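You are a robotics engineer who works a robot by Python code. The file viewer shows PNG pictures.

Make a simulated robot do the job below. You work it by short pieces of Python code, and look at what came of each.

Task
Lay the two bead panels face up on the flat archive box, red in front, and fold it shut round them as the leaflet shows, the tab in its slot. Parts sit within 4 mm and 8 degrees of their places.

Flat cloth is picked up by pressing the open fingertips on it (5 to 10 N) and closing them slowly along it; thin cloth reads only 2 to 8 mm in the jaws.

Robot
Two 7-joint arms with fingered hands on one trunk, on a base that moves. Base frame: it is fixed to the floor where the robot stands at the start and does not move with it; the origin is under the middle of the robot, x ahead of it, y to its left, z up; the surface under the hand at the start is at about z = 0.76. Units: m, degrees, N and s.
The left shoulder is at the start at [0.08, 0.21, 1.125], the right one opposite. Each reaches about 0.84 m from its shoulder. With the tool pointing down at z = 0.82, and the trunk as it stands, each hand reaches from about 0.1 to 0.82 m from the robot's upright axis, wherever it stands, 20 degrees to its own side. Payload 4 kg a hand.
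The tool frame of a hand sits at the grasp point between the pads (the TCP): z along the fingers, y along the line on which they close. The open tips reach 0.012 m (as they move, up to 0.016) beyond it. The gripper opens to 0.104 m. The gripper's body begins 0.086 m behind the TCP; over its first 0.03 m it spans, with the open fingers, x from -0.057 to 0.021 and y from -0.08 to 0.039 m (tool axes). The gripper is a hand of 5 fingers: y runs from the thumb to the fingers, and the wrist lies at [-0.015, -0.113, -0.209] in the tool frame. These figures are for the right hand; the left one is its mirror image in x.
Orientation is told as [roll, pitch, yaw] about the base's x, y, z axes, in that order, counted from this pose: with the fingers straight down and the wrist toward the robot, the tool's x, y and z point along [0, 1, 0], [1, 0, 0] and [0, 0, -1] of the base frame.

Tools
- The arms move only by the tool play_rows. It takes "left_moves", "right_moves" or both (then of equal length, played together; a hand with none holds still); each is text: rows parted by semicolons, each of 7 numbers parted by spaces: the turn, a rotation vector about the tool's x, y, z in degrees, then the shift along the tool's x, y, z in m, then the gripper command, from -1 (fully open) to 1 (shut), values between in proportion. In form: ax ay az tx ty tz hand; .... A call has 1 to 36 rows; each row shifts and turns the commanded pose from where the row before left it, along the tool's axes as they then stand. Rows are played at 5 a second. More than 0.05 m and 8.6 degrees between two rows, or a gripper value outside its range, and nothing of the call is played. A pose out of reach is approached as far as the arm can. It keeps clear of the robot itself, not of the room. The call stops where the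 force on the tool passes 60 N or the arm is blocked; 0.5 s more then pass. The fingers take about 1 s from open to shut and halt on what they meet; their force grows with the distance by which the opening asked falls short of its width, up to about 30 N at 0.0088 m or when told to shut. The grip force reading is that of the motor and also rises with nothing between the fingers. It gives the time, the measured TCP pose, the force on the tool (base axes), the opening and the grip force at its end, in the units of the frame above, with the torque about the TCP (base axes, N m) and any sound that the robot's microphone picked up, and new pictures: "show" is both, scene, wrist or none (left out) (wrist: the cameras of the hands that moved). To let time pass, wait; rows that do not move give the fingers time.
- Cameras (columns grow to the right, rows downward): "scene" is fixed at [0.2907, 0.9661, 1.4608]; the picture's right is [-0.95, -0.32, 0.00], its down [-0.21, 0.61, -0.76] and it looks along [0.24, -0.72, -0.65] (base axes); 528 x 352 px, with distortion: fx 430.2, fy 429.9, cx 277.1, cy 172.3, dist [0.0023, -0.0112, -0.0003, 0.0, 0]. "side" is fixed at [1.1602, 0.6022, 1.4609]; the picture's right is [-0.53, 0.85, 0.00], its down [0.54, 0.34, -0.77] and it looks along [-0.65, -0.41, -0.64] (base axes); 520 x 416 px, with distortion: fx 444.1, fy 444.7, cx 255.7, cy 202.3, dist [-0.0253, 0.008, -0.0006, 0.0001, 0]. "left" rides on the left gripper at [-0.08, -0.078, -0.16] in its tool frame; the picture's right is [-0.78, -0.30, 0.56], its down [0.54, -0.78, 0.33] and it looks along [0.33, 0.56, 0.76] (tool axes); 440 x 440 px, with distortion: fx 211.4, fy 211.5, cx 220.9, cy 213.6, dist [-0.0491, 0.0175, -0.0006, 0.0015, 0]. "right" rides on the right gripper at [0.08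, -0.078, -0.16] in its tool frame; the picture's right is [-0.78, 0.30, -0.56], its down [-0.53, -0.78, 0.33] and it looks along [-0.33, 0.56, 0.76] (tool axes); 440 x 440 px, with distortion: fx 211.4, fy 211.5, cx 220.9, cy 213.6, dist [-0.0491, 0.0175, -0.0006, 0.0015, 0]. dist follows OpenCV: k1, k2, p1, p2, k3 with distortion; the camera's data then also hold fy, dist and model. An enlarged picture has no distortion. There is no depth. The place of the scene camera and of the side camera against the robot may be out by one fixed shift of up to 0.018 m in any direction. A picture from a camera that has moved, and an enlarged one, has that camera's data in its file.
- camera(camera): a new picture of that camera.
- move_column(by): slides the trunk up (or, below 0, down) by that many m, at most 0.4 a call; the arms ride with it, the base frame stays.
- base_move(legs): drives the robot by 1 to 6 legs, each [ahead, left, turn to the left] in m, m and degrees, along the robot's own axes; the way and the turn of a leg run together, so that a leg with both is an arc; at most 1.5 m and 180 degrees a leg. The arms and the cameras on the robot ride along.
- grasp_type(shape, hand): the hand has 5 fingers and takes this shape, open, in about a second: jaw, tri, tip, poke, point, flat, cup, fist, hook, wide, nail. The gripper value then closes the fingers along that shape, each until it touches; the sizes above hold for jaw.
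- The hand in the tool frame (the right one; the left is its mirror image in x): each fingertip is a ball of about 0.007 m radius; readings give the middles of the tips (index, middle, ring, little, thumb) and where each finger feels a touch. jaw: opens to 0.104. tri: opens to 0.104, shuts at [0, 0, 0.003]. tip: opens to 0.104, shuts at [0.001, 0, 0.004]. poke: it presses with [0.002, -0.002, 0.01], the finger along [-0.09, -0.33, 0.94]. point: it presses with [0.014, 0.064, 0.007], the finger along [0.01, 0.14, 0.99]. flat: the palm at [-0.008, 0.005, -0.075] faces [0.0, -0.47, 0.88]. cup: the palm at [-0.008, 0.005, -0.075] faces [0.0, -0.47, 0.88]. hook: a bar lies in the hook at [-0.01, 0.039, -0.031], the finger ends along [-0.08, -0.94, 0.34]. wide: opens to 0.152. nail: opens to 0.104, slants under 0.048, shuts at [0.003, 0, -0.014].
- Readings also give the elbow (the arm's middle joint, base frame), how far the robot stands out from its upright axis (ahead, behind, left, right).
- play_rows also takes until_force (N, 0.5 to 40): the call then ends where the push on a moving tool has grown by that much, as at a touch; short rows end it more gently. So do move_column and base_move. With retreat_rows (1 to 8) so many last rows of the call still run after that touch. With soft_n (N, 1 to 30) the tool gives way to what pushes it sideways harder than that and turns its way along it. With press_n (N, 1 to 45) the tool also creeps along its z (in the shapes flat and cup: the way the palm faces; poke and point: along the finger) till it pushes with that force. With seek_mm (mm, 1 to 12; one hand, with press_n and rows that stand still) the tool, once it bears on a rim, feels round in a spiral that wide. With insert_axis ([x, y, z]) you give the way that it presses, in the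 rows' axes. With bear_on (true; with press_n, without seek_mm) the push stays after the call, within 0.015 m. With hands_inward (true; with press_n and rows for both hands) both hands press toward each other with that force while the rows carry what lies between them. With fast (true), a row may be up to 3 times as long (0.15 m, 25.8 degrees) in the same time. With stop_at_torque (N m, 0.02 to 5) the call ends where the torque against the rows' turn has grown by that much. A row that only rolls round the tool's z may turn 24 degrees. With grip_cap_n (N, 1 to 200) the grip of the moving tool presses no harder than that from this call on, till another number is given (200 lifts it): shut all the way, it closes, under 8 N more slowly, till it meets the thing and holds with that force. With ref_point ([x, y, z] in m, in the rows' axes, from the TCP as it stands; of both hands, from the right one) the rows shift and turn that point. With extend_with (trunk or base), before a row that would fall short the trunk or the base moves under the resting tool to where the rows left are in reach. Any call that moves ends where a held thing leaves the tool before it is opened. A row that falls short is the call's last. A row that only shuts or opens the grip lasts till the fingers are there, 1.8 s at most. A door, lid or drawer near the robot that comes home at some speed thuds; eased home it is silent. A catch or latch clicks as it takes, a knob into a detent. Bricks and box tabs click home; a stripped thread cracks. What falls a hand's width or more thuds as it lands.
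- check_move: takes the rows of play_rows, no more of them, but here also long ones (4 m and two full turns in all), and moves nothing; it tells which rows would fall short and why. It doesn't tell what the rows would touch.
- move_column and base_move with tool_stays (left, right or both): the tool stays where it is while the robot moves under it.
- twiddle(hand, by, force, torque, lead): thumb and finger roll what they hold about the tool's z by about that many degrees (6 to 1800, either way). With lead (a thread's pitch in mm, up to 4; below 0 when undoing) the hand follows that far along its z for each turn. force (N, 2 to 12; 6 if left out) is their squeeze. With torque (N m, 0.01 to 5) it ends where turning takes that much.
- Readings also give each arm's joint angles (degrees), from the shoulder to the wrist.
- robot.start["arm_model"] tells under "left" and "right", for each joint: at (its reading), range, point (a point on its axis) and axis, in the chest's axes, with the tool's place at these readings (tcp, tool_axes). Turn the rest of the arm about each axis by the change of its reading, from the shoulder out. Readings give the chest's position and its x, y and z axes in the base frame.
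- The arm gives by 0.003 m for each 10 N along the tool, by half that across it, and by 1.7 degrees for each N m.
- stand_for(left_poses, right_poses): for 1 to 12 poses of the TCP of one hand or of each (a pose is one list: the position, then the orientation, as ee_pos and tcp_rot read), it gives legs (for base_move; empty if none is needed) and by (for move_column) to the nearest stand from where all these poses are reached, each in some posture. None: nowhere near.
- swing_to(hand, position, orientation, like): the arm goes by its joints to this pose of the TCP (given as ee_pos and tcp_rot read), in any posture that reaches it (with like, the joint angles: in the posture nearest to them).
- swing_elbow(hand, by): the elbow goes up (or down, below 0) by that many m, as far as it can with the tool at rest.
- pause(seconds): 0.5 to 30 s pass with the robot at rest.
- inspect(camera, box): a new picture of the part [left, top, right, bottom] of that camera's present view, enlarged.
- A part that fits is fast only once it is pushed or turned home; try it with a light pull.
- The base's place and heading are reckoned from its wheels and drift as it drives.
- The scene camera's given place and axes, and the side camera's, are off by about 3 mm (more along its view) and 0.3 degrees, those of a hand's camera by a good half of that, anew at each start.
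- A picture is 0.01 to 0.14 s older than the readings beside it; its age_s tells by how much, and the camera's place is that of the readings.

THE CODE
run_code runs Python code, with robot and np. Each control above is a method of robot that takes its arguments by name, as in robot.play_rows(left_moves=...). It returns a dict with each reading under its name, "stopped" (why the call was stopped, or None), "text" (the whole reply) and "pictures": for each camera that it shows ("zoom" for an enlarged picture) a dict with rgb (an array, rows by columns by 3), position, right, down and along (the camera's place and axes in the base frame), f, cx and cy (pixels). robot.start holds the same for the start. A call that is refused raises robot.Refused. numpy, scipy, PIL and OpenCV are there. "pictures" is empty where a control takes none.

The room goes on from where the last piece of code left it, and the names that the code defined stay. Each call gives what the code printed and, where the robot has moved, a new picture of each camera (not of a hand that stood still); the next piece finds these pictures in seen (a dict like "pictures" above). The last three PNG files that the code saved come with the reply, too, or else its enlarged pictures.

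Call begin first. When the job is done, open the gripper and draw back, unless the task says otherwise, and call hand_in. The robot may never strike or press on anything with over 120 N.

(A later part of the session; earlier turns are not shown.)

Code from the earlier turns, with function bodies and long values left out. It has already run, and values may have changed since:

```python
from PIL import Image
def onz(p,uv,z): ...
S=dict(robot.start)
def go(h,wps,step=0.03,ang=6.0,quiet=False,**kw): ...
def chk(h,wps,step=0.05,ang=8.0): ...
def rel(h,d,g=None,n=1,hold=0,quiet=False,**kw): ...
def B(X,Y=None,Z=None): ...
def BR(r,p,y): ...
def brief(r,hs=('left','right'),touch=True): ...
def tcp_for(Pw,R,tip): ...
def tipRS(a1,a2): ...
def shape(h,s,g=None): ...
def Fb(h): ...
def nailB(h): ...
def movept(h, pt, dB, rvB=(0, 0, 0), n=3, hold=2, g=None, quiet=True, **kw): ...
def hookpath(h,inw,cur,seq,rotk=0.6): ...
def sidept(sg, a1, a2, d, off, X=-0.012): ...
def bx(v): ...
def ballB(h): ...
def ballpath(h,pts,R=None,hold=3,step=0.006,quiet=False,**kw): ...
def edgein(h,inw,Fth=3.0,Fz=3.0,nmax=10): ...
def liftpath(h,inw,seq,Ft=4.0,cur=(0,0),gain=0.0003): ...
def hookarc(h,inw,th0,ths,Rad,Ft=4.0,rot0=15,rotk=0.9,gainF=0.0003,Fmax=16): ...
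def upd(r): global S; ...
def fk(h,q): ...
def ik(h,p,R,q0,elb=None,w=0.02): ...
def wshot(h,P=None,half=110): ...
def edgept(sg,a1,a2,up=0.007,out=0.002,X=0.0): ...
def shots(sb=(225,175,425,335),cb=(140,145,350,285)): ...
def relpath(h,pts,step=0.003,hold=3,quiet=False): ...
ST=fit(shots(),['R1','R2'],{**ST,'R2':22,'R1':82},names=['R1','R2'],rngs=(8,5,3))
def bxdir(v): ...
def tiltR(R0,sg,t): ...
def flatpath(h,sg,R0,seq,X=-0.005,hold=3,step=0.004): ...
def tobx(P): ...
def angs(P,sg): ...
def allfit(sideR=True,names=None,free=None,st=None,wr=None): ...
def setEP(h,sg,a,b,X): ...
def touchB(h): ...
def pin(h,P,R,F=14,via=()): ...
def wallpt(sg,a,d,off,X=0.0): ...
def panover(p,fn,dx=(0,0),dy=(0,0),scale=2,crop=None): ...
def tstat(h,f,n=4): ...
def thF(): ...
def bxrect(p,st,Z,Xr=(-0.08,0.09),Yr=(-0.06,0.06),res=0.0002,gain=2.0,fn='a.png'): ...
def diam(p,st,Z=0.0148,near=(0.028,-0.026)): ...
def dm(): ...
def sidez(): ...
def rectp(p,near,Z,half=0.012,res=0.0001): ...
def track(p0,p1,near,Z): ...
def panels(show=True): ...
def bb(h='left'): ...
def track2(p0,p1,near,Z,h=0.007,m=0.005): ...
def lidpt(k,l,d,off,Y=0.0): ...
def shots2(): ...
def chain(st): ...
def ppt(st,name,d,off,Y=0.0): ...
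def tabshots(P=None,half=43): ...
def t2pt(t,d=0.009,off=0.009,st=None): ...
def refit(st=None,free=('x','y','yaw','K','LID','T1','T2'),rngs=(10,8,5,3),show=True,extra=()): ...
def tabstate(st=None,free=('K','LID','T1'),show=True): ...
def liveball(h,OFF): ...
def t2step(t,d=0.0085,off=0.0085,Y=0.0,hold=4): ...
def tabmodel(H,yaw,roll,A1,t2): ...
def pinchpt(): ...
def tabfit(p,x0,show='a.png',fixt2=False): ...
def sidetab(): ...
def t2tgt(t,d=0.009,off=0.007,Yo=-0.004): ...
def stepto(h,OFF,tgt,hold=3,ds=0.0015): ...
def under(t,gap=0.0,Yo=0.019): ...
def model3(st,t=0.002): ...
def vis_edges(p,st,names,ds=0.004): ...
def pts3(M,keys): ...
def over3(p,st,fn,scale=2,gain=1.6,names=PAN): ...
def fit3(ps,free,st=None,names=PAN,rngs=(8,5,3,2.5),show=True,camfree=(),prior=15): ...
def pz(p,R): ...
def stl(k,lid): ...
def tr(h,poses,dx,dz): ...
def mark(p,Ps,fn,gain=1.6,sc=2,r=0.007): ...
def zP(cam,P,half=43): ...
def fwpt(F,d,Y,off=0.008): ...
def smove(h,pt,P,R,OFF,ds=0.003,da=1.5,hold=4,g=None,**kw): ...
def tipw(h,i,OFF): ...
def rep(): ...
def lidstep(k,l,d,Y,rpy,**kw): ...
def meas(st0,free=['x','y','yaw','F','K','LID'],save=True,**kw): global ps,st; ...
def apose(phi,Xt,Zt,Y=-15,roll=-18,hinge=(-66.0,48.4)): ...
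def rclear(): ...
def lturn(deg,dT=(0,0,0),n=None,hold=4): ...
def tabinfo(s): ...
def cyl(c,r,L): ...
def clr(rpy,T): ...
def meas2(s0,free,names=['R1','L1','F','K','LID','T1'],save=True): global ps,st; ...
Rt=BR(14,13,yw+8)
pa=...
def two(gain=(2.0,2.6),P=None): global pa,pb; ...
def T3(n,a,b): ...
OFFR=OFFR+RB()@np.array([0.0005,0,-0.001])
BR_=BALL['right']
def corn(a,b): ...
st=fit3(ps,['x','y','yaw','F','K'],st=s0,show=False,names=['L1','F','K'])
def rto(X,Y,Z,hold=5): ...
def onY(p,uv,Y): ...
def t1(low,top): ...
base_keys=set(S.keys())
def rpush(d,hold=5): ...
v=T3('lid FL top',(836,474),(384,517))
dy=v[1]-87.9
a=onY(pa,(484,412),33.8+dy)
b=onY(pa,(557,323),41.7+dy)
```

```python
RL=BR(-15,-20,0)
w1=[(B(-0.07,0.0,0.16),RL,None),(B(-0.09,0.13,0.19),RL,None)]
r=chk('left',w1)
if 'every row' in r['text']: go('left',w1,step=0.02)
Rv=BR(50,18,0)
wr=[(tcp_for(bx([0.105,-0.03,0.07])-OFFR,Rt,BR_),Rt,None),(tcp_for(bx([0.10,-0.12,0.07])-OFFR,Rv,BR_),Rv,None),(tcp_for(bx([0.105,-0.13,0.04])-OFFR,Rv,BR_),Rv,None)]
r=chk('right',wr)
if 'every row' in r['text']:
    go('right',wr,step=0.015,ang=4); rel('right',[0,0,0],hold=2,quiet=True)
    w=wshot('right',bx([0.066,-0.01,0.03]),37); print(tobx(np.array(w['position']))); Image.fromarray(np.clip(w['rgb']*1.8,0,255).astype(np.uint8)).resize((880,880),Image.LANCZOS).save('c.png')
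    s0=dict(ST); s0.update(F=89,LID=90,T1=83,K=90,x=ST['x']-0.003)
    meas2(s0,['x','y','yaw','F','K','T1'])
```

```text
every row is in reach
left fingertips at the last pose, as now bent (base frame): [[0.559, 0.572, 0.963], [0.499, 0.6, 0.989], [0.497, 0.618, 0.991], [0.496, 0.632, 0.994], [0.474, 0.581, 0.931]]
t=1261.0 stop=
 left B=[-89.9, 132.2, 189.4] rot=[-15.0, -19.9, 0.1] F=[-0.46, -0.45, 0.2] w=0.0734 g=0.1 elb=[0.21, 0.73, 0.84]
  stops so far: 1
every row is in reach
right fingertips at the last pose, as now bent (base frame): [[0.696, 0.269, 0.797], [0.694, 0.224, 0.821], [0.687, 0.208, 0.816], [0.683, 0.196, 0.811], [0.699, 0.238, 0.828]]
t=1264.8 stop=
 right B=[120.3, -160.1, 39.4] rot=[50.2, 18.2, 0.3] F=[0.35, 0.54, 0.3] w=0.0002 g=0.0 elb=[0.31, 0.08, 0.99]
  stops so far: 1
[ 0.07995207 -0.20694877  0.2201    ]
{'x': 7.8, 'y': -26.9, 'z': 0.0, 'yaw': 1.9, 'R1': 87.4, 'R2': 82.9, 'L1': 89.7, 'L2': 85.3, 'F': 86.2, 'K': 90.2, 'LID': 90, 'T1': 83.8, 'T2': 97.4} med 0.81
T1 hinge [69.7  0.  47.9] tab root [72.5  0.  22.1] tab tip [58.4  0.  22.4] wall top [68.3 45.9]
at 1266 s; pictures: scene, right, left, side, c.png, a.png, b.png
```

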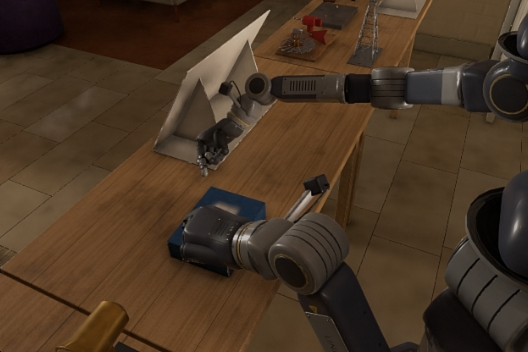

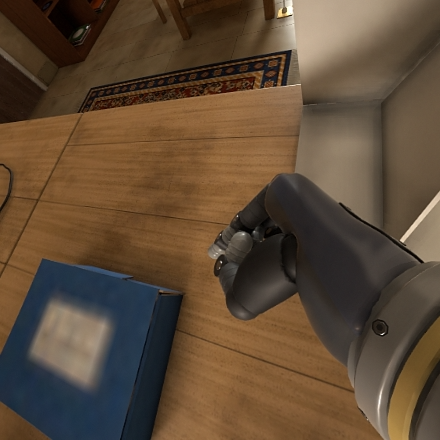

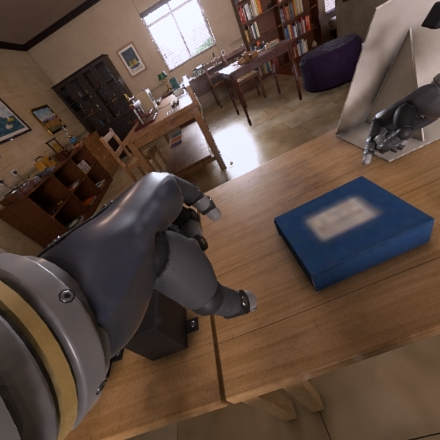

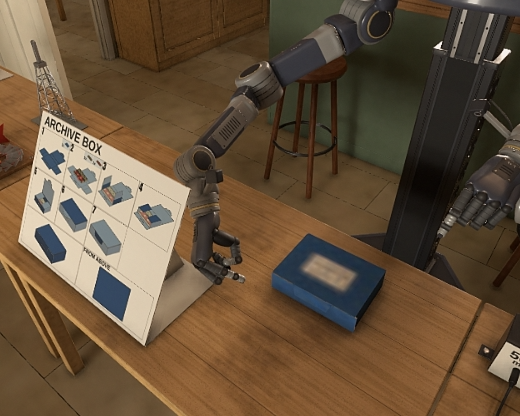

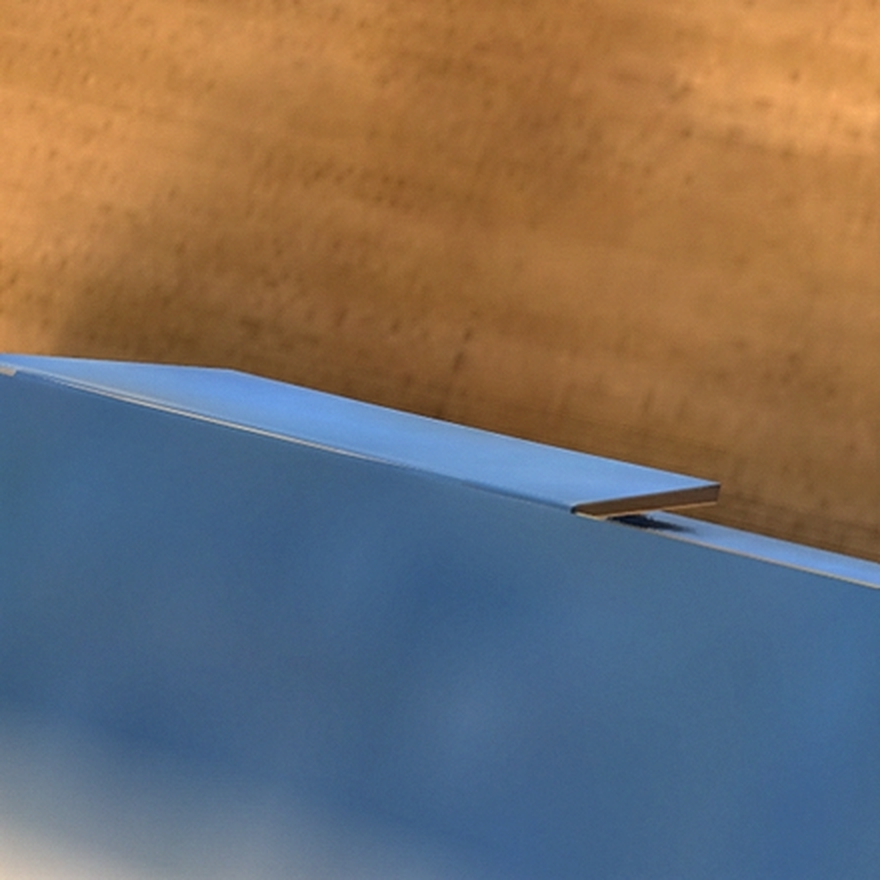

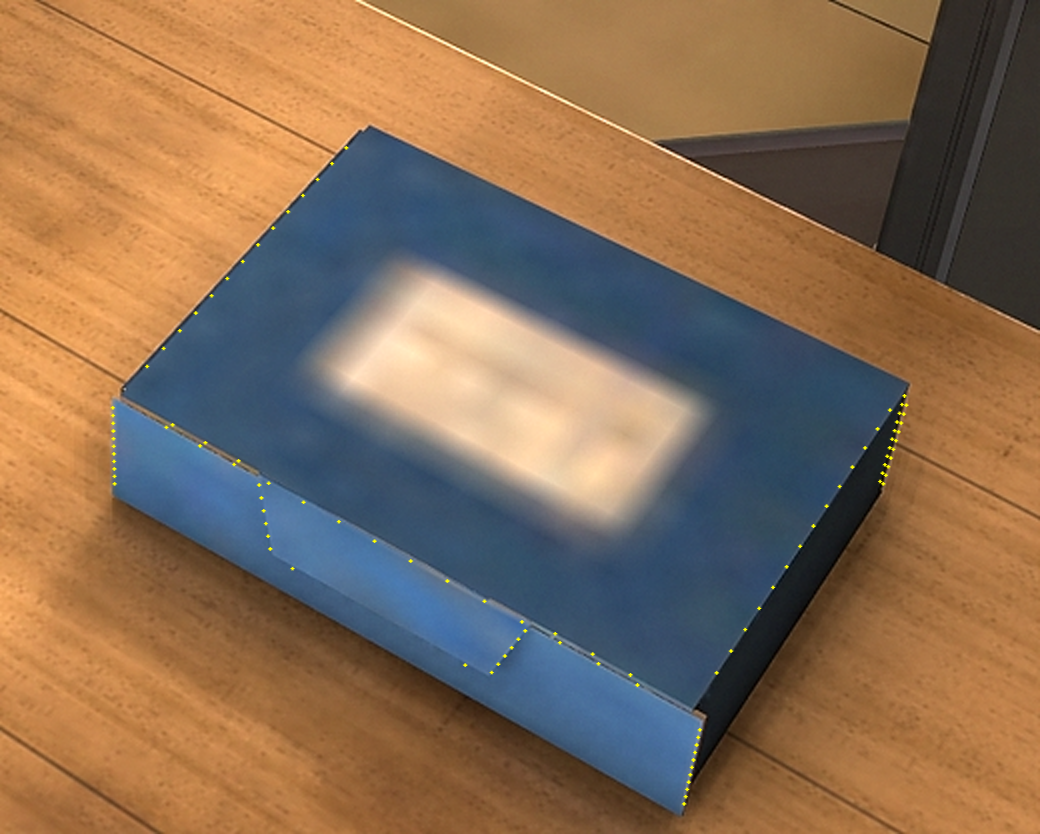

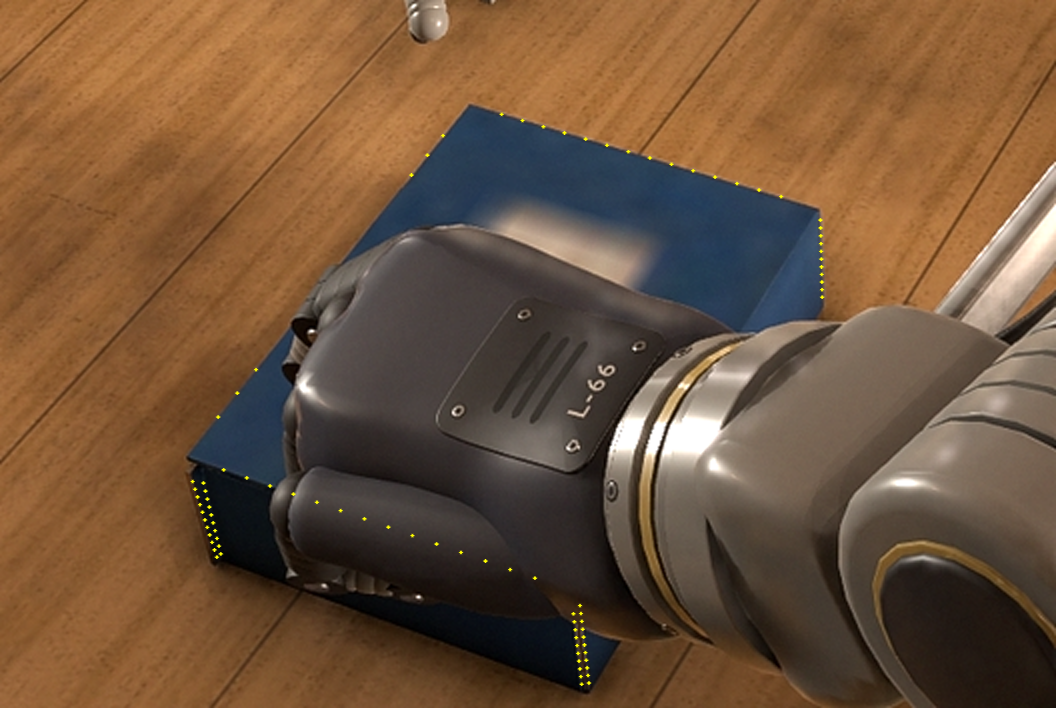

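```python
ST.update({k:st[k] for k in ('x','y','yaw','F','K','T1','LID')})
ww=dict(w); ww['position']=np.array(w['position'])+OFFR
def onZ(p,uv,Z): return (tobx(onz(p,np.array(uv)/2,B(0,0,Z/1000)[2]))*1000).round(1)
print('low outer',onZ(ww,(719,484),22),'low inner',onZ(ww,(719,501),22),'top outer',onZ(ww,(573,506),47.5),'low left',onZ(ww,(232,369),22),'top left',onZ(ww,(0,352),47.5))
w2=wshot('right',bx([0.066,-0.07,0.025]),37); w2a=dict(w2); w2a['position']=np.array(w2['position'])+OFFR
Image.fromarray(np.clip(w2['rgb']*2.2,0,255).astype(np.uint8)).resize((880,880),Image.LANCZOS).save('c.png')
pa=zP('side',bx([0.07,0.0,0.03]),43); mark(pa,[],'a.png',gain=2.0)
```

```text
low outer [ 72.9 -33.4  22. ] low inner [ 71.4 -34.   22. ] top outer [ 70.2 -40.7  47.5] low left [73.8 34.7 22. ] top left [72.2 35.  47.5]
at 1266 s; pictures: c.png, a.png
```

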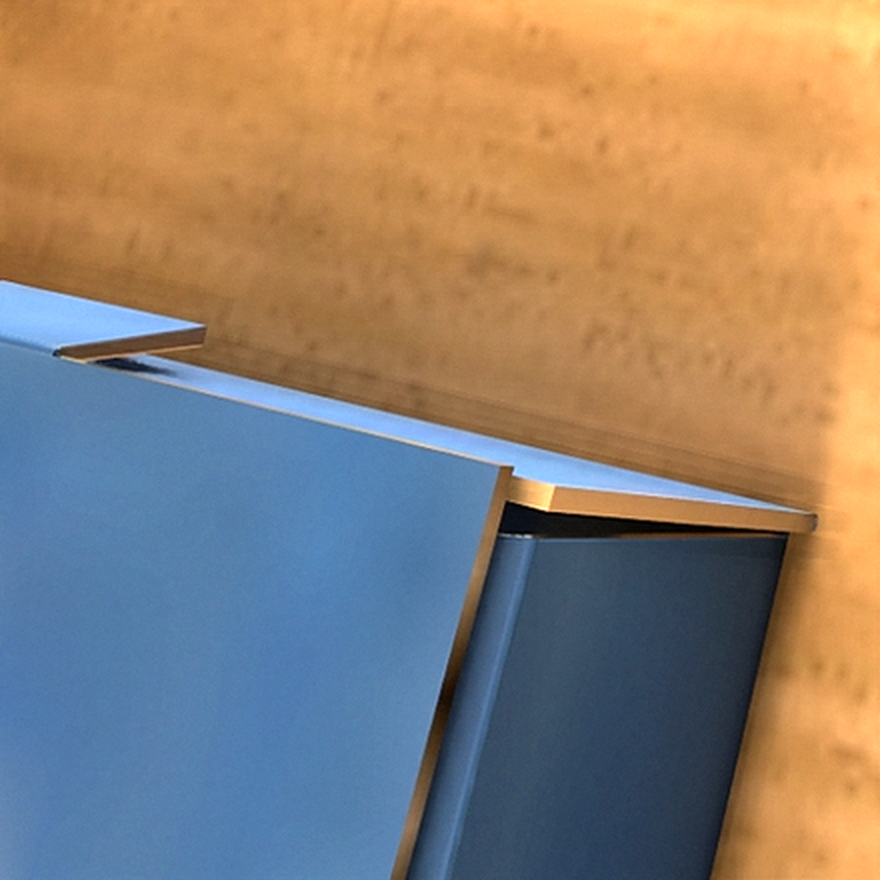

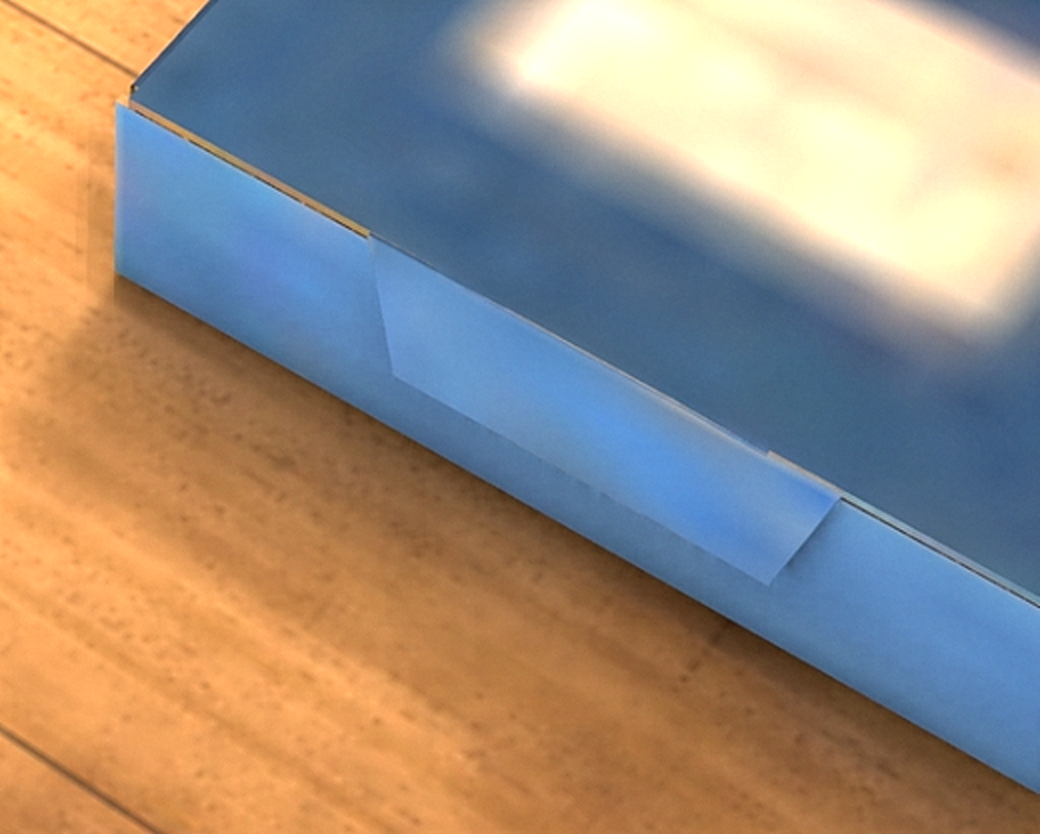

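```python
print('F top outer',onZ(w2a,(555,484),45.4),'F top inner',onZ(w2a,(548,511),45.5),'F bottom outer',onZ(w2a,(812,512),1),'R1 top',onZ(w2a,(531,538),44.2),'R1 bot',onZ(w2a,(787,534),1),'lid corner',onZ(w2a,(503,465),48.5))
w1=[(B(-0.16,0.16,0.20),RL,None)]
r=chk('left',w1)
if 'every row' in r['text']: go('left',w1,step=0.02)
pa=zP('side',bx([0.0,0.085,0.025]),50); mark(pa,[],'a.png',gain=2.6)
pb=zP('scene',bx([0.0,0.07,0.03]),50); mark(pb,[],'b.png',gain=3.2)
w3=wshot('right',bx([0.0,-0.085,0.025]),75); Image.fromarray(np.clip(w3['rgb']*2.4,0,255).astype(np.uint8)).resize((880,880),Image.LANCZOS).save('c.png')
```

```text
F top outer [ 68.5 -91.   45.4] F top inner [ 66.5 -91.1  45.5] F bottom outer [ 67.  -90.6   1. ] R1 top [ 64.1 -89.3  44.2] R1 bot [ 64.7 -88.5   1. ] lid corner [ 69.2 -88.   48.5]
left hand would fall short: row 2 (row 2: the arm would meet the robot's body; short by 0.008 m and 0.0 degrees; the last pose is in reach with the trunk moved by 0.05 m; with extend_with the robot looks for a place from which the rows are in reach)
left fingertips at the last pose, as now bent (base frame): [[0.492, 0.607, 0.973], [0.433, 0.635, 0.999], [0.431, 0.653, 1.001], [0.43, 0.667, 1.004], [0.407, 0.616, 0.941]]
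at 1266 s; pictures: scene, side, a.png, b.png, c.png
```

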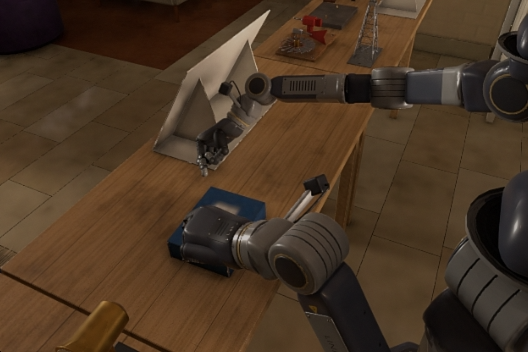

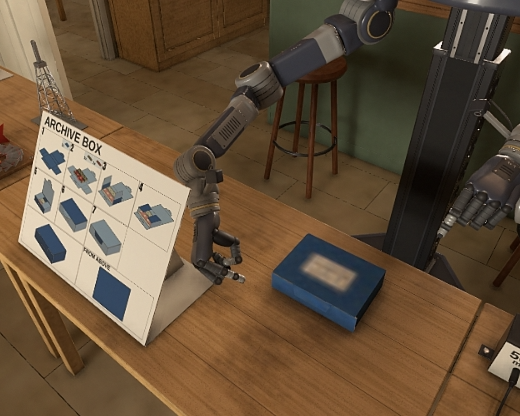

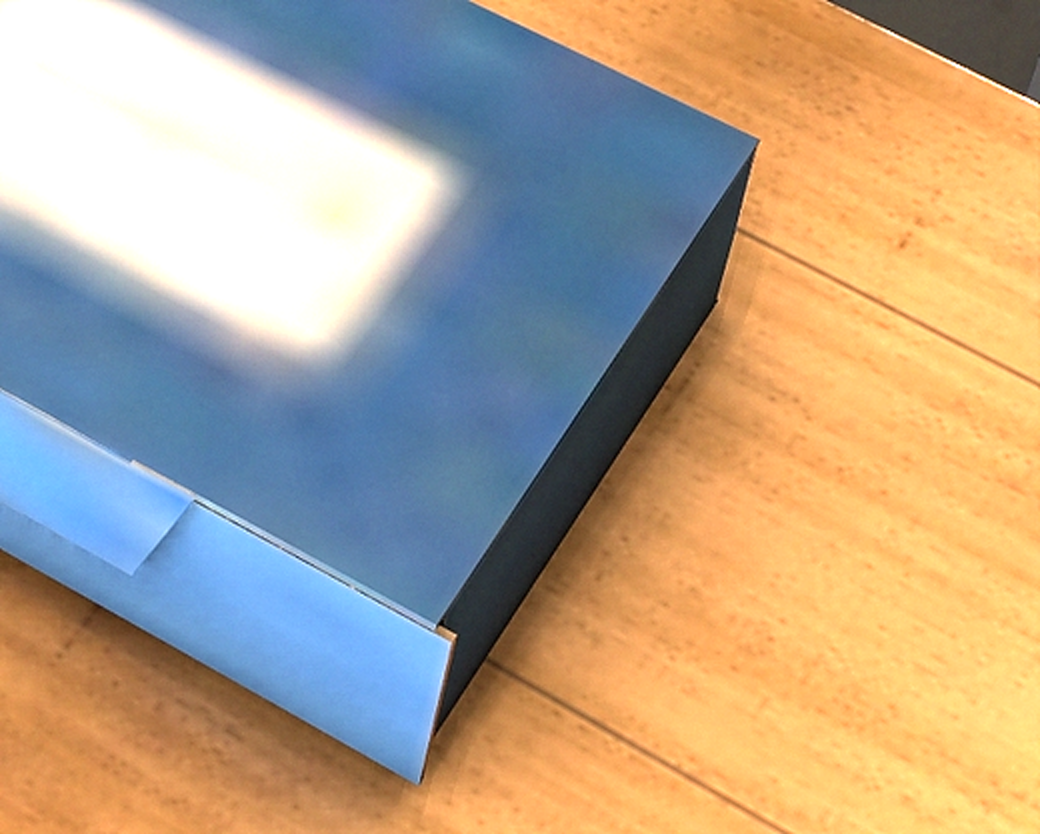

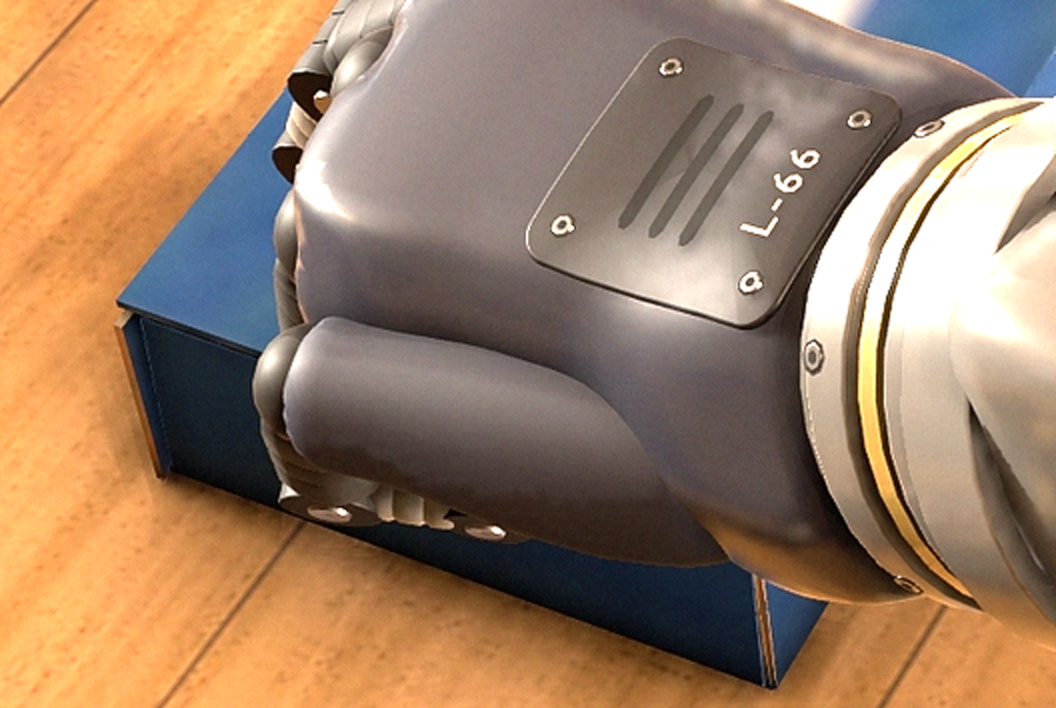

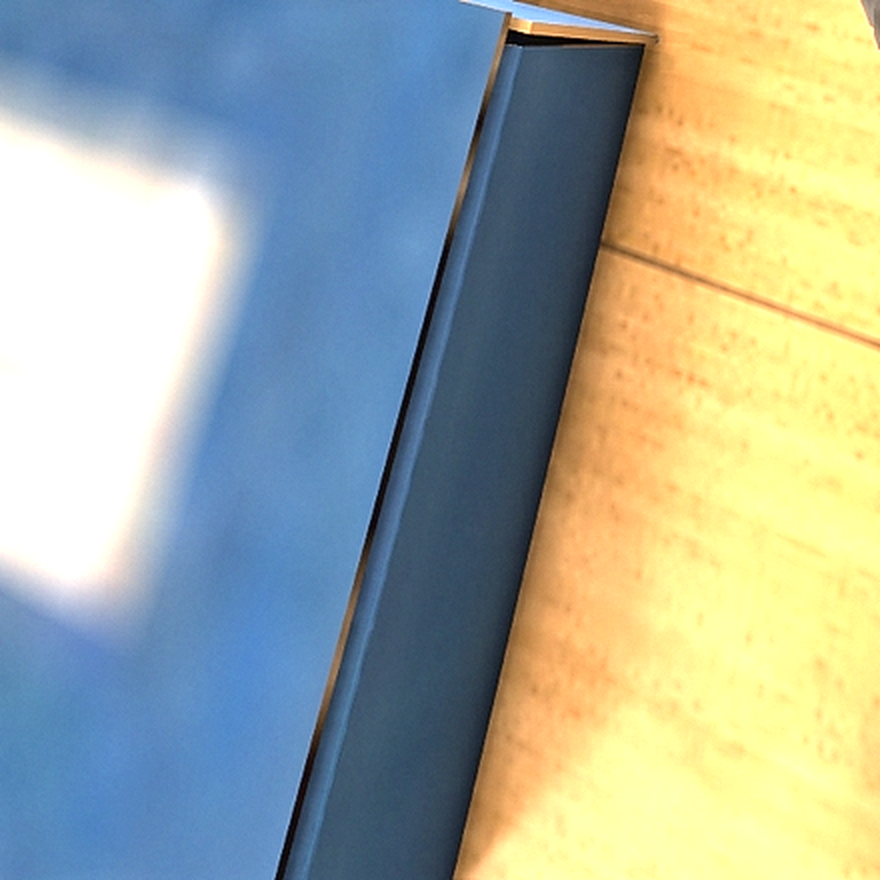

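```python
before=zP('side',bx([0.04,0.0,0.03]),60)
Rr=BR(30,0,0)
wr=[(B(0.085,-0.16,0.09),BR(45,10,0),None),(B(-0.02,-0.21,0.20),Rr,None)]
r=chk('right',wr)
if 'every row' in r['text']:
    go('right',wr,step=0.02,ang=4)
    shape('right','jaw'); shape('left','jaw')
    rel('right',[0,0,0],g=-1,hold=3,quiet=True); rel('left',[0,0,0.02],g=-1,n=2,hold=3,quiet=True)
    r=upd(robot.pause(seconds=30)); brief(r)
    after=zP('side',bx([0.04,0.0,0.03]),60)
    mark(before,[],'a.png',gain=1.8); mark(after,[],'b.png',gain=1.8)
    s0=dict(ST); st=fit3([after],['F','T1'],st=s0,show=False,names=['L1','F','K','LID','T1'])
    st=fit3([before],['F','T1'],st=s0,show=False,names=['L1','F','K','LID','T1'])
```

```text
every row is in reach
right fingertips at the last pose, as now bent (base frame): [[0.551, 0.233, 0.957], [0.543, 0.2, 0.994], [0.538, 0.182, 0.993], [0.534, 0.169, 0.992], [0.545, 0.215, 0.997]]
t=1268.6 stop=
 right B=[-20.4, -213.4, 200.3] rot=[29.9, -0.2, -0.2] F=[-0.68, -0.27, 0.3] w=0.0002 g=0.0 elb=[0.18, -0.04, 1.09]
  stops so far: 1
t=1302.7 stop=
 left B=[-89.6, 129.3, 209.6] rot=[-14.9, -19.9, 0.4] F=[-0.03, -0.0, -0.05] w=0.0983 g=0.1 elb=[0.24, 0.75, 0.85]
 right B=[-20.3, -213.3, 200.2] rot=[30.0, -0.1, -0.2] F=[-0.03, -0.03, 0.05] w=0.0941 g=0.1 elb=[0.18, -0.04, 1.09]
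  stops so far: 1
{'x': 7.8, 'y': -26.9, 'z': 0.0, 'yaw': 1.9, 'R1': 87.4, 'R2': 82.9, 'L1': 89.7, 'L2': 85.3, 'F': 86.4, 'K': 90.2, 'LID': 90, 'T1': 83.8, 'T2': 97.4} med 1.48
{'x': 7.8, 'y': -26.9, 'z': 0.0, 'yaw': 1.9, 'R1': 87.4, 'R2': 82.9, 'L1': 89.7, 'L2': 85.3, 'F': 86.4, 'K': 90.2, 'LID': 90, 'T1': 83.8, 'T2': 97.4} med 1.66
at 1303 s; pictures: scene, right, left, side, a.png, b.png
```

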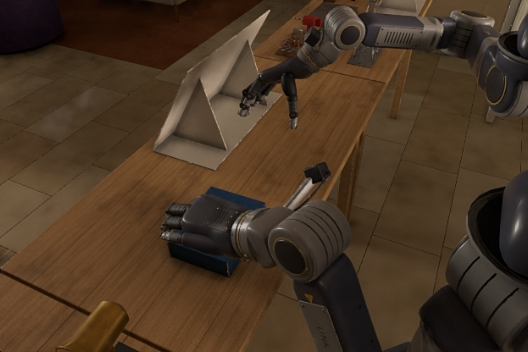

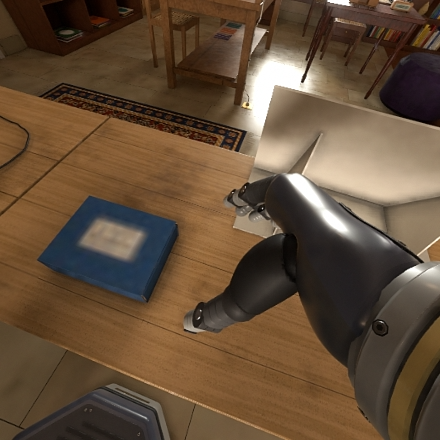

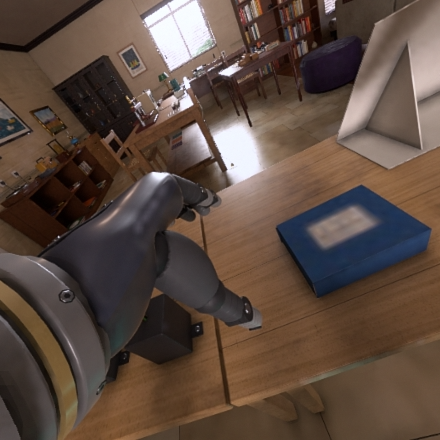

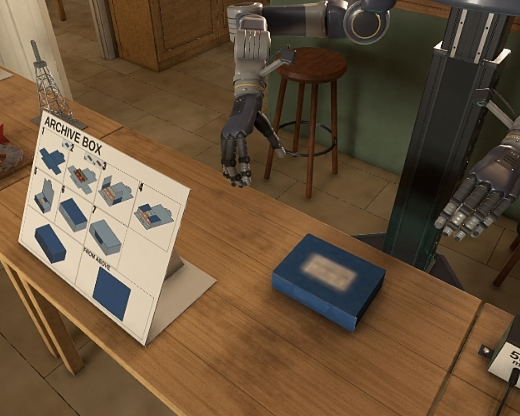

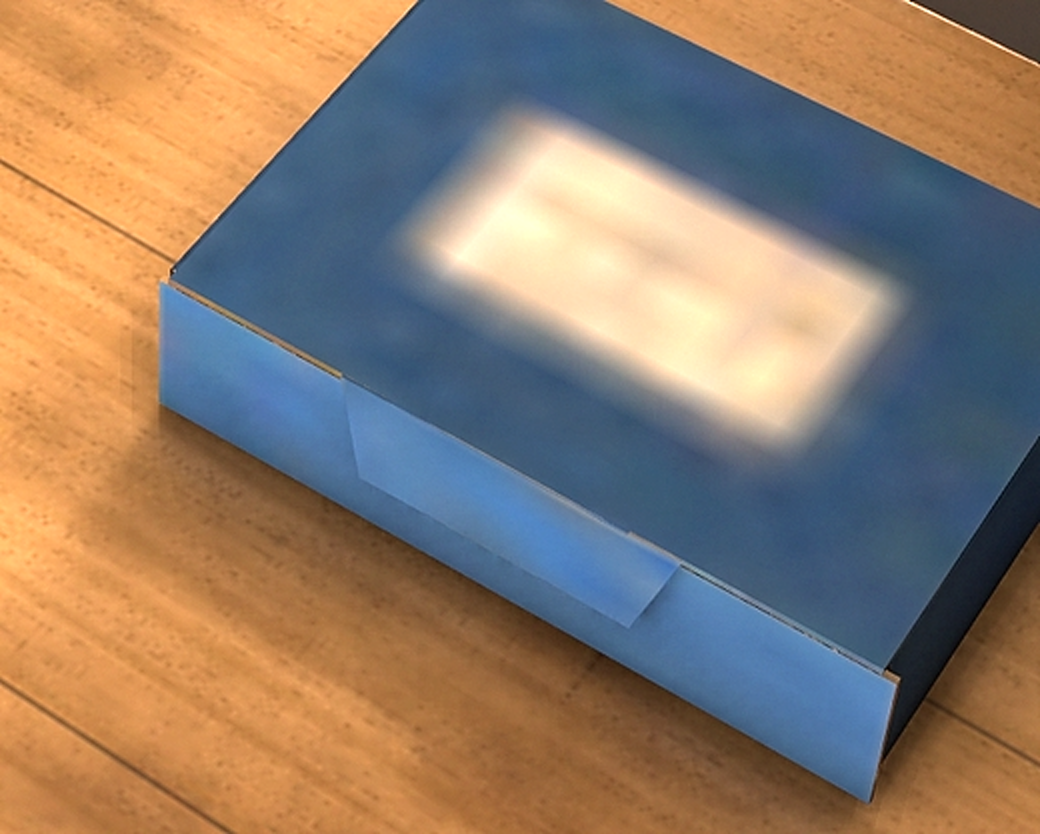

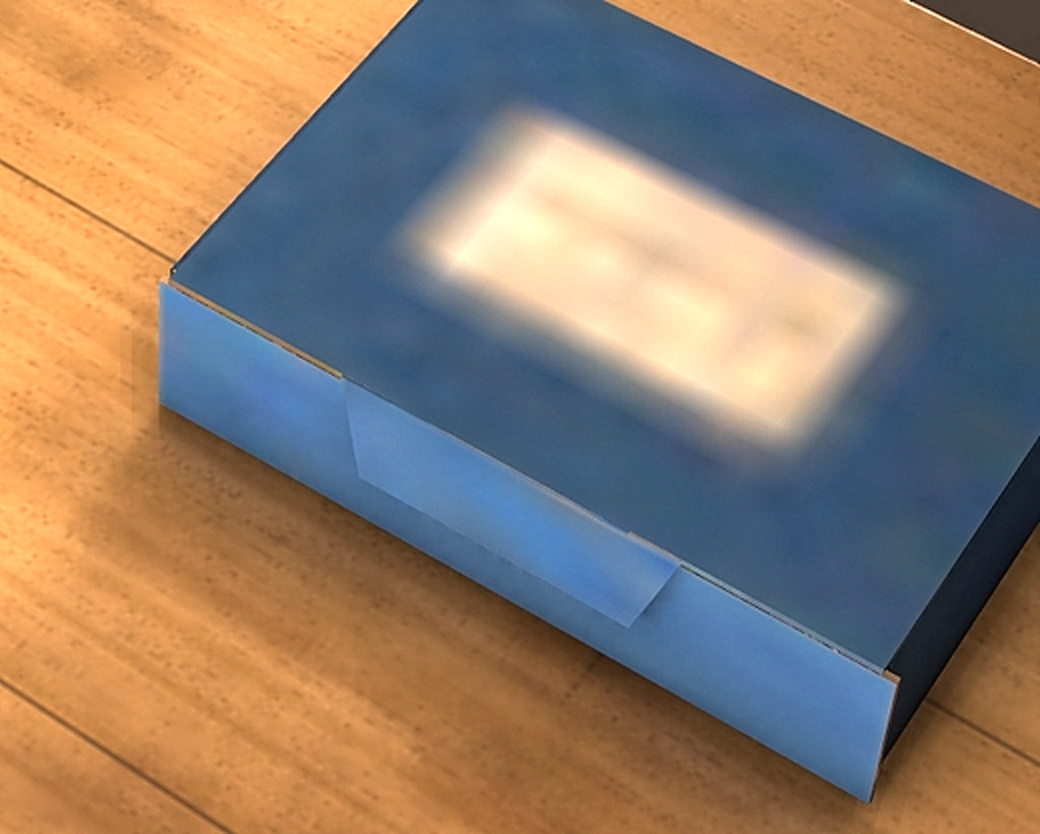

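Request:
hand_in()

```text
Handed in.
```

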